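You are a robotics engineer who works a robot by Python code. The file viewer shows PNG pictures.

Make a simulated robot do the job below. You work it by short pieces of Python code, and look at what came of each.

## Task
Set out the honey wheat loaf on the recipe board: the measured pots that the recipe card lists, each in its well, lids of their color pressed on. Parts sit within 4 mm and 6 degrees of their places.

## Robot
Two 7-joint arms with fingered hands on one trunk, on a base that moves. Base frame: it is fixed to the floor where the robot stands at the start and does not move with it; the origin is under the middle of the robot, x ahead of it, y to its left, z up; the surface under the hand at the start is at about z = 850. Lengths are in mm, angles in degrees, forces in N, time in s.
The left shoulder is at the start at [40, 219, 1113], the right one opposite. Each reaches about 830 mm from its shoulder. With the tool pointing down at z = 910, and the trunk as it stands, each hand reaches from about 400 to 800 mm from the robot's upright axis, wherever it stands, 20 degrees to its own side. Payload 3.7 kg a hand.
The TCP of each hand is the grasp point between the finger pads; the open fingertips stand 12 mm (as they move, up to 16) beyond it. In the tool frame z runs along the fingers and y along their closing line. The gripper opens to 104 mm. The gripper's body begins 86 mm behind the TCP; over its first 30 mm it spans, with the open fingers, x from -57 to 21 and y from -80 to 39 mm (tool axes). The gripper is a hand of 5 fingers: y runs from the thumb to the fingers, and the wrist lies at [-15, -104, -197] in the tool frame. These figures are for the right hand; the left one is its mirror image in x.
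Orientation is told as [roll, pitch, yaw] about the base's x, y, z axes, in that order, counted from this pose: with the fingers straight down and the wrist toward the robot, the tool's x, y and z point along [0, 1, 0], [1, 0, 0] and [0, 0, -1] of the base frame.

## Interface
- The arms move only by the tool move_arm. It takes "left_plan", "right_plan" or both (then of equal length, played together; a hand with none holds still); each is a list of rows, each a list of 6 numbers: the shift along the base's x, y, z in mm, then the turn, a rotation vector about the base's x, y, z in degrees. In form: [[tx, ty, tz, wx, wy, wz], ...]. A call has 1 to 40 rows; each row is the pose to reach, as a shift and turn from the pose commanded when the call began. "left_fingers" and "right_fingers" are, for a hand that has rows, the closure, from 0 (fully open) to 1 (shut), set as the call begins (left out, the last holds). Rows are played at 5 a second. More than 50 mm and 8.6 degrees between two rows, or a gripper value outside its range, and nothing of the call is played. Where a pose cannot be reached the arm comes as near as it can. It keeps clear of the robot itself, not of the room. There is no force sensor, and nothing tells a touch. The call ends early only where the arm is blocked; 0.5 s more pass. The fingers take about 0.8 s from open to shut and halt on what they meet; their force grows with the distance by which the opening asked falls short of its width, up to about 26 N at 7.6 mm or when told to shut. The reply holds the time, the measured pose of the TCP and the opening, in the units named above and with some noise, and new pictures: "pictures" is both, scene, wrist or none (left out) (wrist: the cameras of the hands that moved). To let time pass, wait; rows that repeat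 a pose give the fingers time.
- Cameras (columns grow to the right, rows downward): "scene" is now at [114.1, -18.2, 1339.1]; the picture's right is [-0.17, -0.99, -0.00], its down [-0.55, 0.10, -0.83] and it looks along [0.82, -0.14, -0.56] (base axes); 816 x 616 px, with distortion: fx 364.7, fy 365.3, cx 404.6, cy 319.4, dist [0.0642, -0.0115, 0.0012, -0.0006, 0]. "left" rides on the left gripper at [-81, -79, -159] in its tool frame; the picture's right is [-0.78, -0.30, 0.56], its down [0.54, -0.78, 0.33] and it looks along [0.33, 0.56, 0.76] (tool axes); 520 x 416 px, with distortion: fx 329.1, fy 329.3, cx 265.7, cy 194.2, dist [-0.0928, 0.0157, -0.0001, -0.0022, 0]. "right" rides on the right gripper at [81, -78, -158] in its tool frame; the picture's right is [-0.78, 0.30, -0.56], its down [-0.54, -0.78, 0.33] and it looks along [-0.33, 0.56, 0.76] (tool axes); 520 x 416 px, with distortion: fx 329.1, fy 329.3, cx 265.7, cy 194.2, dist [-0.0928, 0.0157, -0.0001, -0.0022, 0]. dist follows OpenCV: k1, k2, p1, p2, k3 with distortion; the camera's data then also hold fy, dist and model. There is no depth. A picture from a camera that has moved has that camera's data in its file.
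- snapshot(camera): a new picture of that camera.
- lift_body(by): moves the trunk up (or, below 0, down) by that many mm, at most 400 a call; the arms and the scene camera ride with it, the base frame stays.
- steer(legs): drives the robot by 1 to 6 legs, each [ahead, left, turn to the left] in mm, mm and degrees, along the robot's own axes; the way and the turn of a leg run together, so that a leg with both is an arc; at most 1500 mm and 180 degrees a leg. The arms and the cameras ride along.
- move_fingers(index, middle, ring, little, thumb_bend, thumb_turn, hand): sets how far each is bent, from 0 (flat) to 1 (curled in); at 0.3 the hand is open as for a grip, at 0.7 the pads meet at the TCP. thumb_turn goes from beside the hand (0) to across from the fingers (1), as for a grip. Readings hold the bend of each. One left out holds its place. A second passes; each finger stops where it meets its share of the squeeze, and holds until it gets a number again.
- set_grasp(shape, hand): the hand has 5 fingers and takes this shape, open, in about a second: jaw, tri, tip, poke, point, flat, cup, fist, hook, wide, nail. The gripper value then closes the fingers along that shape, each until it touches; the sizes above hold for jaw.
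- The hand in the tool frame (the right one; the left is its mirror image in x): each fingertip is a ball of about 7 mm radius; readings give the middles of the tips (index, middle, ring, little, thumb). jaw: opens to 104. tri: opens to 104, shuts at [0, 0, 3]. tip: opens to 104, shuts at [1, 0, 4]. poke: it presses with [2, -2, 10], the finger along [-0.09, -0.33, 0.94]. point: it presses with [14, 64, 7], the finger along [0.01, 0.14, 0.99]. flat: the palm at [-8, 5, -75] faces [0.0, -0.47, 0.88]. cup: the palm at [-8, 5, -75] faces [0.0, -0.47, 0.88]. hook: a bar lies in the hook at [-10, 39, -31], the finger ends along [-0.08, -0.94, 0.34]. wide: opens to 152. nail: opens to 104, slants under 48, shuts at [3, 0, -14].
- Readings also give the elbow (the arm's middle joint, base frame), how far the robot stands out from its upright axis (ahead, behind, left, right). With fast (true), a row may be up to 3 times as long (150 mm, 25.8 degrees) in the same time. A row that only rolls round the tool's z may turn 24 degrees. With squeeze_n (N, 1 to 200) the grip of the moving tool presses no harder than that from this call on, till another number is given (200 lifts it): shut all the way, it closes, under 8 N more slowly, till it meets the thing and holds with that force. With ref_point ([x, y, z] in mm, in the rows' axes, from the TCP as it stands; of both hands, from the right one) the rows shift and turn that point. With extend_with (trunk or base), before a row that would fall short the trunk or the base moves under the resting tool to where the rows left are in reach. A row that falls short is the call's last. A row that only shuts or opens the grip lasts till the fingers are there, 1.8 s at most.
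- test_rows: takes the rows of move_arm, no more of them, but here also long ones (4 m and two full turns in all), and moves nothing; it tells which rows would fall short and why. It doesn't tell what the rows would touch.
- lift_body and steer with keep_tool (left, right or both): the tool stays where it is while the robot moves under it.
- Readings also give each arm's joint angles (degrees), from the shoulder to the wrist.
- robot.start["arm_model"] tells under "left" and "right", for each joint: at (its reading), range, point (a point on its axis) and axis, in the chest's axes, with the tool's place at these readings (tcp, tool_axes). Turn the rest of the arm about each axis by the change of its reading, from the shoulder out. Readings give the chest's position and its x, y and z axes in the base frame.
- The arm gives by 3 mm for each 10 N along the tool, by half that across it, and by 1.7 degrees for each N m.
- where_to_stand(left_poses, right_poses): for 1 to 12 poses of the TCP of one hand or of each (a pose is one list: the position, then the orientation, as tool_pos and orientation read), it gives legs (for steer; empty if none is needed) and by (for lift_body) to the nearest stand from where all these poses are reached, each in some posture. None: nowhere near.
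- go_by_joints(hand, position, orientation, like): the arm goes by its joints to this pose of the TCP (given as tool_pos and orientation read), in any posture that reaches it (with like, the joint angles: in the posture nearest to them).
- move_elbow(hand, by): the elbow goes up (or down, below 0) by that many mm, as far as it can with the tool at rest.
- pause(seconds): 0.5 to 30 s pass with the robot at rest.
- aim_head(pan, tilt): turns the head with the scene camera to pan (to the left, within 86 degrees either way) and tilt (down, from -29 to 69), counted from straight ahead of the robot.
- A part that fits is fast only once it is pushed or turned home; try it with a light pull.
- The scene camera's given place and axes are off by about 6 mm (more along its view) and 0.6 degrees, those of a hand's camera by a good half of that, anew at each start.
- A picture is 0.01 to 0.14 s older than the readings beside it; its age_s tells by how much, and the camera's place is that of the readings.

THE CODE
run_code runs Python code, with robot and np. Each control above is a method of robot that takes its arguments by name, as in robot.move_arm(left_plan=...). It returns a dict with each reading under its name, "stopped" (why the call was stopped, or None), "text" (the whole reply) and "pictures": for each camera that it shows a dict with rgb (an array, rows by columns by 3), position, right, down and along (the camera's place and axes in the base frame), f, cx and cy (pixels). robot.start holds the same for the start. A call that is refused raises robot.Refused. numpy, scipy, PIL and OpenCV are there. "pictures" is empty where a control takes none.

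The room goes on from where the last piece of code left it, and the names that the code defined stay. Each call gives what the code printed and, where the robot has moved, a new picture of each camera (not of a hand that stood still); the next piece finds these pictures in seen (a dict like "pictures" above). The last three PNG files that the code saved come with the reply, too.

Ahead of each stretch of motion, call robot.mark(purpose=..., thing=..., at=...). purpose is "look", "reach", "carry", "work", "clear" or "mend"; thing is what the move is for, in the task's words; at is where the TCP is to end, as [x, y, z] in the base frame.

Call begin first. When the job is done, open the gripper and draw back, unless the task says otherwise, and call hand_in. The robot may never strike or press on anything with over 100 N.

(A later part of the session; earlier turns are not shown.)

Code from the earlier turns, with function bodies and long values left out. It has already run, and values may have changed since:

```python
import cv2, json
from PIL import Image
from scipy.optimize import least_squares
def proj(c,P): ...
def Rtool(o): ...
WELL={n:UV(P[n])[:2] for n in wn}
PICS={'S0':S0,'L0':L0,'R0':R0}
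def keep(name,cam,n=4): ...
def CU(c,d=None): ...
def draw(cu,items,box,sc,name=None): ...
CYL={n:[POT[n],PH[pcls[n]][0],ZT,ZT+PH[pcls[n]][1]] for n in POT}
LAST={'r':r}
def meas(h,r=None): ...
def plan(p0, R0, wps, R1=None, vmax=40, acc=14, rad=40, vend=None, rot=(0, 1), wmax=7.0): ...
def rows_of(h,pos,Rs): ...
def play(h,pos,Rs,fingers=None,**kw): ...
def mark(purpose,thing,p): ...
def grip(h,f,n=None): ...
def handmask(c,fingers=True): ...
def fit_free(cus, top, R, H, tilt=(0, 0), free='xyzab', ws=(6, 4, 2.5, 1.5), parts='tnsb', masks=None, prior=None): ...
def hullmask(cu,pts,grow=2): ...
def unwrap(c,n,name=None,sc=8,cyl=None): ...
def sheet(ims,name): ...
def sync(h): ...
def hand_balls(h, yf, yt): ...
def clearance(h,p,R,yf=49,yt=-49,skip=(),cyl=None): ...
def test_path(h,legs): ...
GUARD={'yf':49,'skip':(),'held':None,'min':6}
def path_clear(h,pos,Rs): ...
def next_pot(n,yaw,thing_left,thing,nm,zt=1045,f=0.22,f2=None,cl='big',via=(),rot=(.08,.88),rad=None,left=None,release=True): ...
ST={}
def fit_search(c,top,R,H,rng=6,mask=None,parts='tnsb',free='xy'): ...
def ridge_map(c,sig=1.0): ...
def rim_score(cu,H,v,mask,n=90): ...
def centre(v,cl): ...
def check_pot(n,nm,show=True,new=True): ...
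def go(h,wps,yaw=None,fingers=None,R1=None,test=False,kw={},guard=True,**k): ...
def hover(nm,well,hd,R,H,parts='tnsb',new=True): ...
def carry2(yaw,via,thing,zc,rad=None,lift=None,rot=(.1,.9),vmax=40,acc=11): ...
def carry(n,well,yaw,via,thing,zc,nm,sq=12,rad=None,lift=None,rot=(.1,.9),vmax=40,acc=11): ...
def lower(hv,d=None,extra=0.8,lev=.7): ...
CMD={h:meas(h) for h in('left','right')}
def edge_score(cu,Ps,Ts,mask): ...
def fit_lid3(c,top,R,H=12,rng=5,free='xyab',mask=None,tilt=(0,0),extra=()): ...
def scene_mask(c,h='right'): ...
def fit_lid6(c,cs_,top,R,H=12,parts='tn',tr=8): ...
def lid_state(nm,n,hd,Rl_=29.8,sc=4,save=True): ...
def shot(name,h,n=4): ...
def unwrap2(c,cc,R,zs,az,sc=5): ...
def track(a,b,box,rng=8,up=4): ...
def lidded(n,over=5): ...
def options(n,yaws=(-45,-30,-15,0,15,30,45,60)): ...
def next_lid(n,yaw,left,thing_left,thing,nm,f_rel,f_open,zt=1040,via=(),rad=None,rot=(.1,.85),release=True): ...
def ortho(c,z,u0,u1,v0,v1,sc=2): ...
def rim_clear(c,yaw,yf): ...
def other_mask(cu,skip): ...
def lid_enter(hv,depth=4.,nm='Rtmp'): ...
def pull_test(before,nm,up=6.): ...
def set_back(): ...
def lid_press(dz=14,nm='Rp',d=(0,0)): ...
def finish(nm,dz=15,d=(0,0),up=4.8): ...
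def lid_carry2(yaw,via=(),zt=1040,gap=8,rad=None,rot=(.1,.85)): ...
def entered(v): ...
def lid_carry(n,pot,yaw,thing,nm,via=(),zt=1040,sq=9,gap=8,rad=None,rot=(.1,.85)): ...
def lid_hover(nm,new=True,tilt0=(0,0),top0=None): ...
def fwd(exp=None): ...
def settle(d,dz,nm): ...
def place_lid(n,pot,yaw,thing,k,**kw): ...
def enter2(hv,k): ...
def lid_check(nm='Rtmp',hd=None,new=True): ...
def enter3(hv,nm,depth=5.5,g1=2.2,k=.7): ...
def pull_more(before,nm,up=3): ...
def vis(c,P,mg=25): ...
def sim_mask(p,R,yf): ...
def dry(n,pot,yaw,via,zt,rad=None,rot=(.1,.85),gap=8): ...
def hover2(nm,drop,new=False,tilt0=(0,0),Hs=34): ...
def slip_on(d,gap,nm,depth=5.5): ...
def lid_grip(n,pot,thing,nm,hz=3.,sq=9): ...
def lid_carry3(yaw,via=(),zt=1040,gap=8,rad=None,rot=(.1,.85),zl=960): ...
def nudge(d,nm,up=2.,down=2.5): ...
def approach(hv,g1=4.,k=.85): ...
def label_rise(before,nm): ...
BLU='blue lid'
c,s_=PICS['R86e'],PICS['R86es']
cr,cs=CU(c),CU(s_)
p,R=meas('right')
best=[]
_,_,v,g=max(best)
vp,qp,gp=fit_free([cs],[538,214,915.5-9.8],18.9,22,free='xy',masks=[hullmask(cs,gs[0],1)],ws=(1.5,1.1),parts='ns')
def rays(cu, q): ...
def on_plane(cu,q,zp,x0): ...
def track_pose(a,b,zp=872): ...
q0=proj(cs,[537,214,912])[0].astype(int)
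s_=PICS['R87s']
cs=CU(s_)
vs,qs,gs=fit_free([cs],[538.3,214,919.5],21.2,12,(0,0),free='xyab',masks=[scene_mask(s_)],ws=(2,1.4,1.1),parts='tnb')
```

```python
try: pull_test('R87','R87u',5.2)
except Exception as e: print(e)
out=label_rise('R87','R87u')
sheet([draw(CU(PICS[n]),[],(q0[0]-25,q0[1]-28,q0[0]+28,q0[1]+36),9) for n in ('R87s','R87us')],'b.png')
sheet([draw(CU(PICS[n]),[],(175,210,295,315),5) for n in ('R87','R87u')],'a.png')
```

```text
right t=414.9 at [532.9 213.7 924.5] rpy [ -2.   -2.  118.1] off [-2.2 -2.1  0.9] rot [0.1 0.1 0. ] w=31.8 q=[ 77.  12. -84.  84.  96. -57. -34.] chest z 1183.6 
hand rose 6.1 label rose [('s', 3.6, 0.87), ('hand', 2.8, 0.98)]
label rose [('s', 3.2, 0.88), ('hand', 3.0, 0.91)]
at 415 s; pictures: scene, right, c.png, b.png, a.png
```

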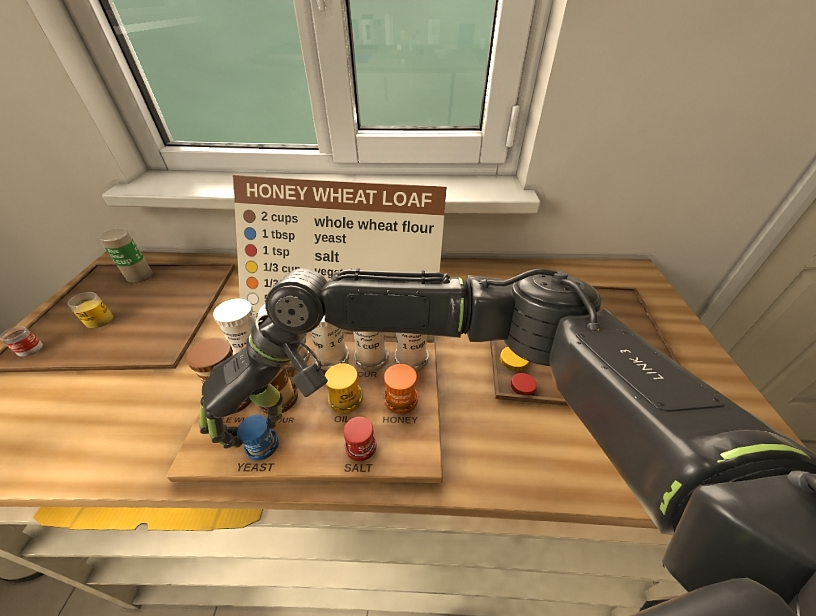

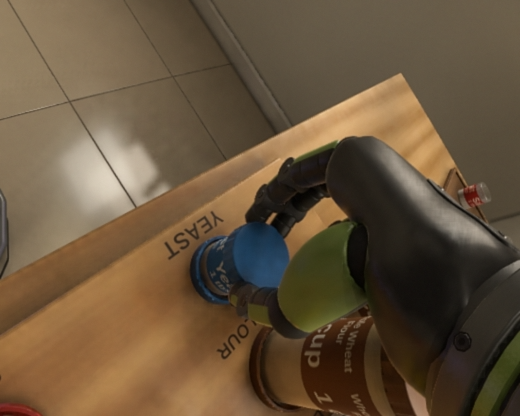

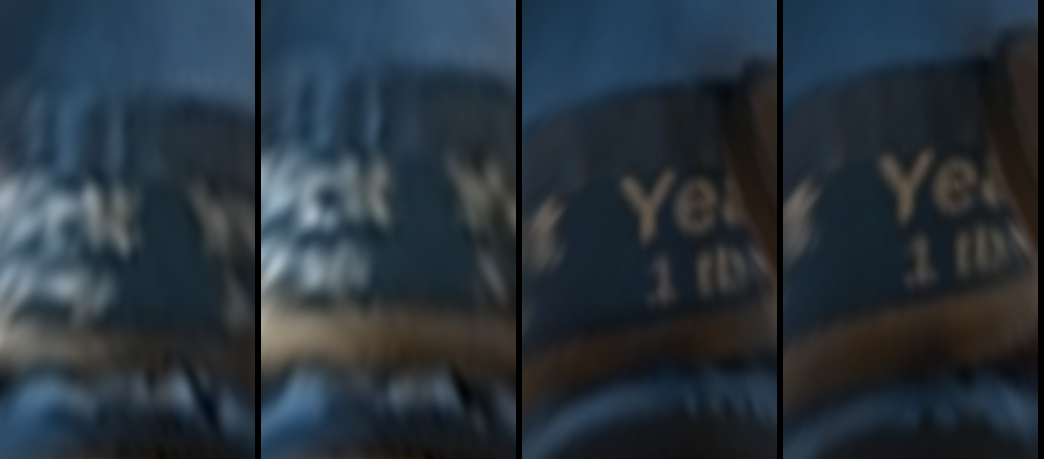

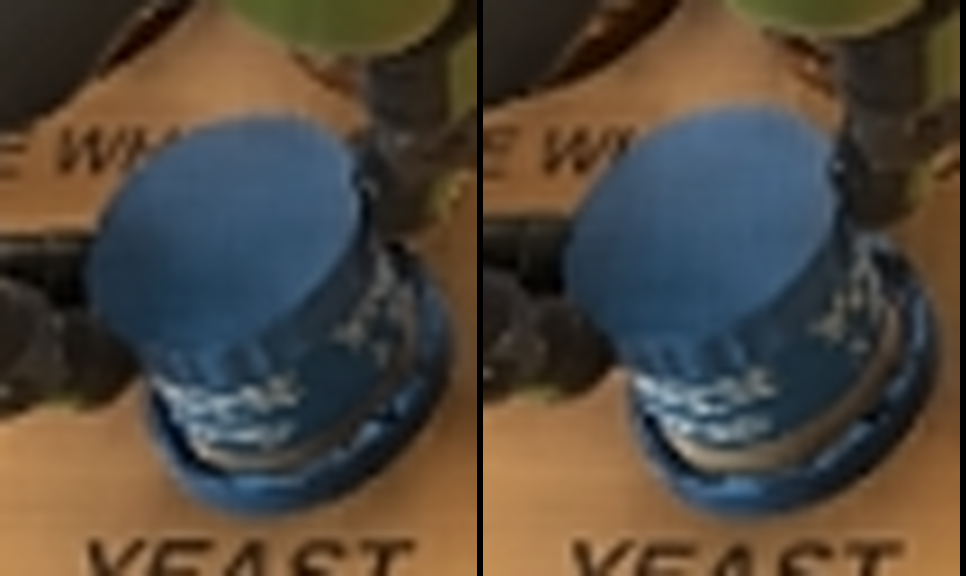

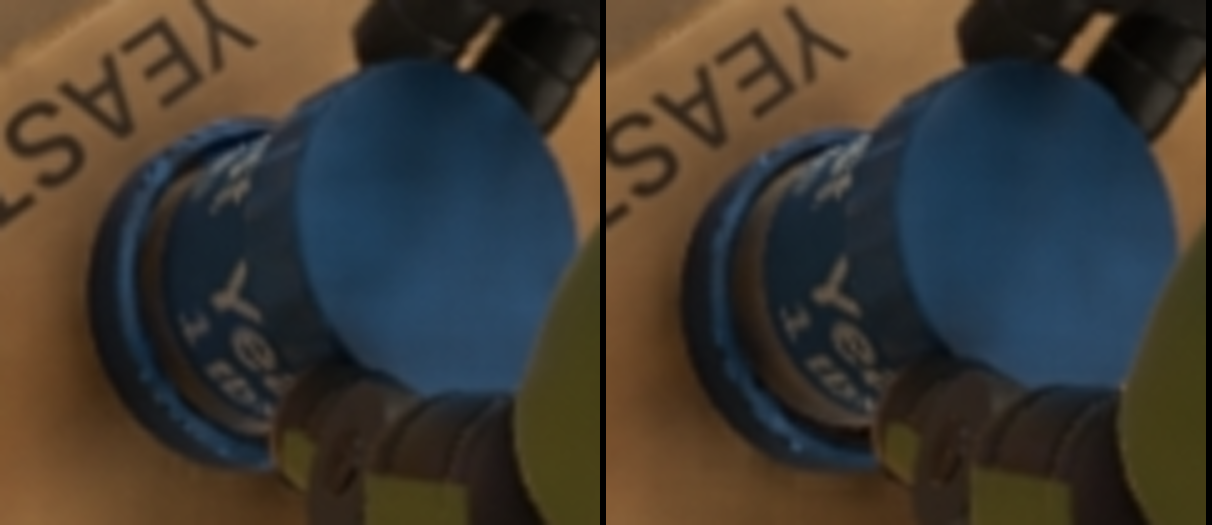

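```python
ST['zrest']=920.3
set_back()
p0,R0=CMD['right']; end=np.array([480.,-190,1050])
GUARD.update(yf=59,skip=('yeast','on_yeast'),held=None)
pos,Rs=plan(p0,R0,[[p0[0]-4,p0[1],1030],end],Rtool([0,0,65]),rad=[60],rot=(.25,1),vmax=42)
w=path_clear('right',np.vstack([p0,pos]),[R0]+Rs); t=robot.test_rows(right_plan=rows_of('right',pos,Rs))['text']; print(w,t[:100])
assert w[1]>8 and t.startswith('every row')
mark('clear',BLU,end); grip('right',0.)
play('right',pos,Rs)
keep('Sfin','scene',8); cs=CU(PICS['Sfin']); draw(cs,[],(170,290,450,480),4,'c.png');
```

```text
right t=415.5 at [534.1 213.5 921.4] rpy [ -1.9  -2.  118.1] off [-1.  -2.3  2.1] rot [0.1 0.2 0. ] w=31.8 q=[ 77.  11. -84.  84.  95. -57. -34.] chest z 1183.6 
('on_ww2', 15.8, 0) right hand would fall short: row 13, 14, 15, 16, 17 (row 13: joint 4 at its end (1 is at the shoulde
Traceback (most recent call last):
  File "code145", line 7, in <module>
    assert w[1]>8 and t.startswith('every row')
           ^^^^^^^^^^^^^^^^^^^^^^^^^^^^^^^^^^^^
AssertionError
at 416 s; pictures: scene, right
```

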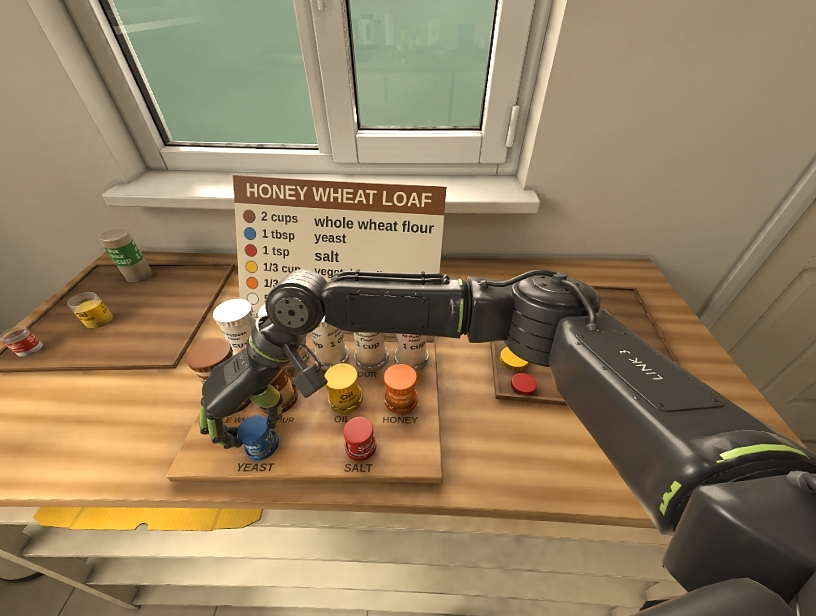

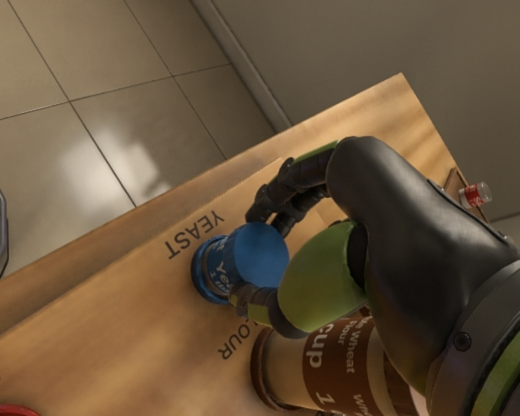

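```python
p0,R0=CMD['right']; okp=None
for end,y in (((570,-200,1040),60),((600,-220,1040),50),((620,-220,1040),45)):
    end=np.array(end,float)
    pos,Rs=plan(p0,R0,[[p0[0]-4,p0[1],1030],end],Rtool([0,0,y]),rad=[60],rot=(.25,1),vmax=42)
    w=path_clear('right',np.vstack([p0,pos]),[R0]+Rs); t=robot.test_rows(right_plan=rows_of('right',pos,Rs))['text']; print(end,w,t[:100])
    if w[1]>8 and t.startswith('every row'): okp=1; break
assert okp
mark('clear',BLU,end); grip('right',0.)
play('right',pos,Rs)
keep('Sfin','scene',8); cs=CU(PICS['Sfin']); draw(cs,[],(170,290,450,480),4,'c.png');
```

```text
[ 570. -200. 1040.] ('on_ww2', 15.8, 0) every row is in reach
right fingertips at the last pose, as now bent (base frame): [[506.0, -321.0, 
right t=420.7 at [533.9 213.7 921.5] rpy [ -1.9  -2.  118.1] off [-1.1 -2.1  2.2] rot [0.1 0.2 0. ] w=95.6 q=[ 76.  11. -84.  84.  95. -57. -34.] chest z 1183.6 
tips [[8.8, 59.7, 3.0], [-8.6, 59.2, 3.9], [-0.2, -59.0, 2.2]]
right t=425.0 at [ 568.1 -200.4 1040.9] rpy [ 0.   0.  60.1] off [-1.9 -0.4  0.9] rot [-0.  -0.   0.1] w=95.6 q=[ 87.  95. -74. 135. 100. -62.  -1.] chest z 1183.3
at 426 s; pictures: scene, right, c.png
```

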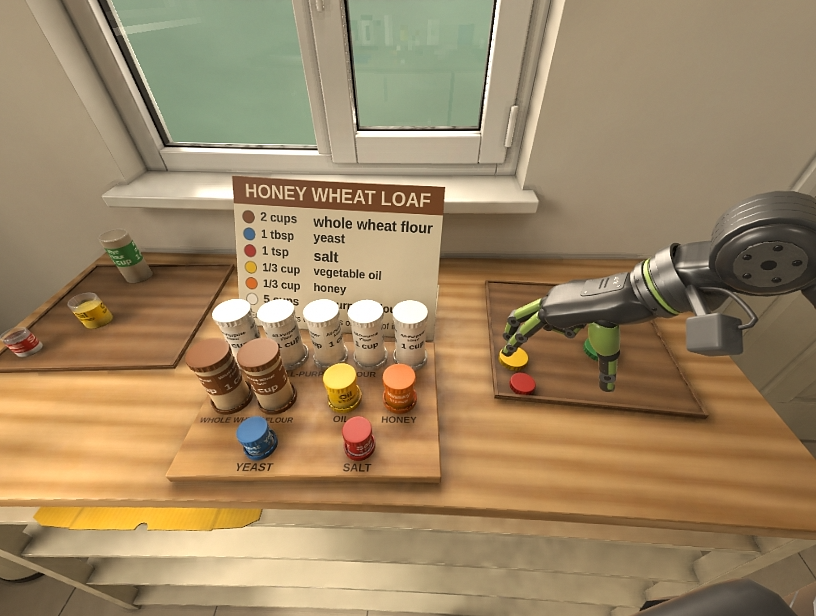

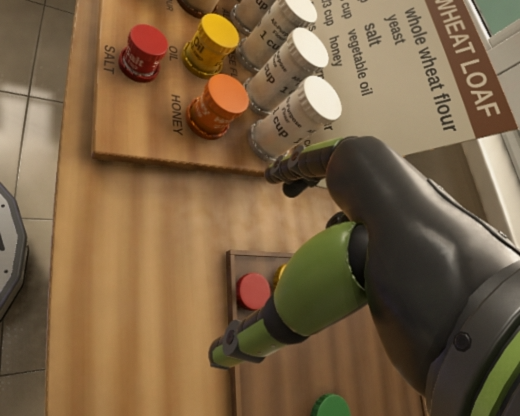

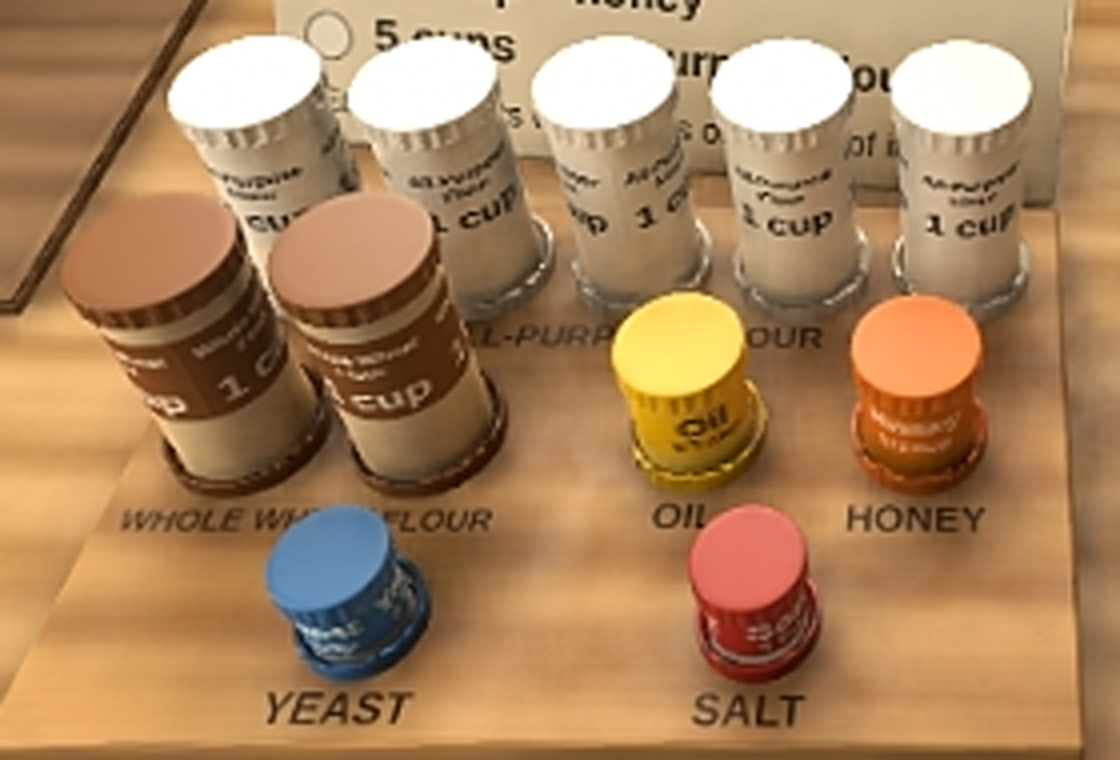

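```python
s_=PICS['Sfin']; cs=CU(s_); G=[]
for pot in ('w1','w2','w3','w4','w5','ww1','ww2','oil','honey','salt','yeast'):
    cc,Rp,z0,z1=CYL[pot]; Rl=Rp+2.3
    v,q,g=fit_free([cs],[cc[0]+.5,cc[1],z1+3.7],Rl,12,(0,0),free='xyab',masks=[other_mask(cs,pot)],ws=(1.8,1.3,1.1),parts='tnb' if pot[:2] not in('w1','w2','w3','w4','w5') else 'tn',prior=[.01,.01,.1,.08,.08,.1,.1])
    print(pot,'top-well',np.round(v[:2]-WELL[pot],1),'tilt',np.round(v[3:5],1),q); G.append((g[0][::4],(0,255,0)))
draw(cs,G,(170,290,450,480),4,'c.png')
c=shot('Rfin','right',6); Image.fromarray(cv2.resize(c['rgb'][:190,90:370],None,fx=4,fy=4,interpolation=cv2.INTER_CUBIC)).save('a.png')
print([k for k in PICS if PICS[k].get('cam')=='scene'][:12])
```

```text
w1 top-well [2.5 0.3] tilt [ 0.2 -0.2] (63, 64, 0.08)
w2 top-well [2.1 1.5] tilt [ 0.  -0.5] (63, 64, 0.08)
w3 top-well [3.4 0.8] tilt [-0.  -0.2] (62, 64, 0.07)
w4 top-well [2.1 0.5] tilt [-0.   0.1] (63, 64, 0.06)
w5 top-well [1.7 0.1] tilt [-0.3 -0.1] (62, 64, 0.08)
ww1 top-well [2.1 0.3] tilt [-0.5 -0. ] (86, 91, 0.11)
ww2 top-well [2.7 1.9] tilt [-0.9  0.5] (92, 96, 0.08)
oil top-well [0.  1.2] tilt [-0.5  0.7] (81, 87, 0.09)
honey top-well [0.6 0.4] tilt [-0.6  1.5] (85, 87, 0.09)
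salt top-well [0.4 0.5] tilt [-1.1  1.2] (71, 93, 0.19)
yeast top-well [-0.6  0.8] tilt [-1.3 -0.1] (86, 96, 0.09)
['S0', 'S1', 'S2', 'S3', 'S4', 'S6', 'S7', 'S8', 'S9', 'L10s', 'L12s', 'L14s']
at 429 s; pictures: c.png, a.png
```

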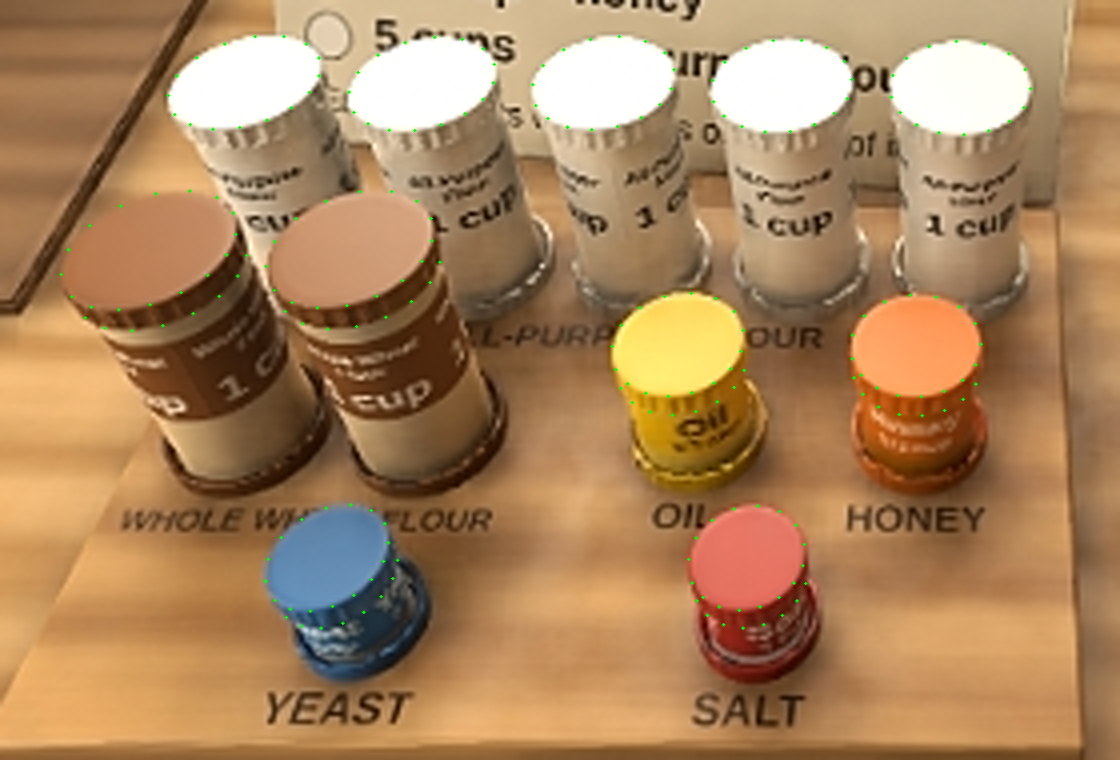

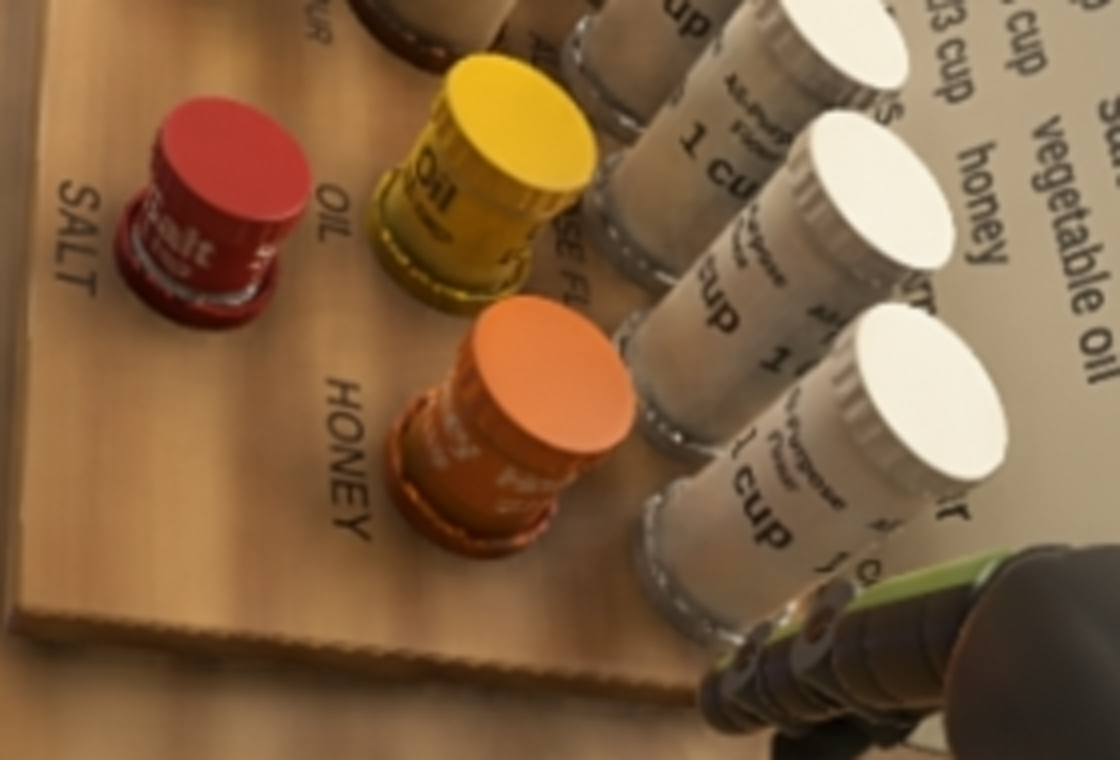

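Request:
hand_in()

```text
Handed in.
```

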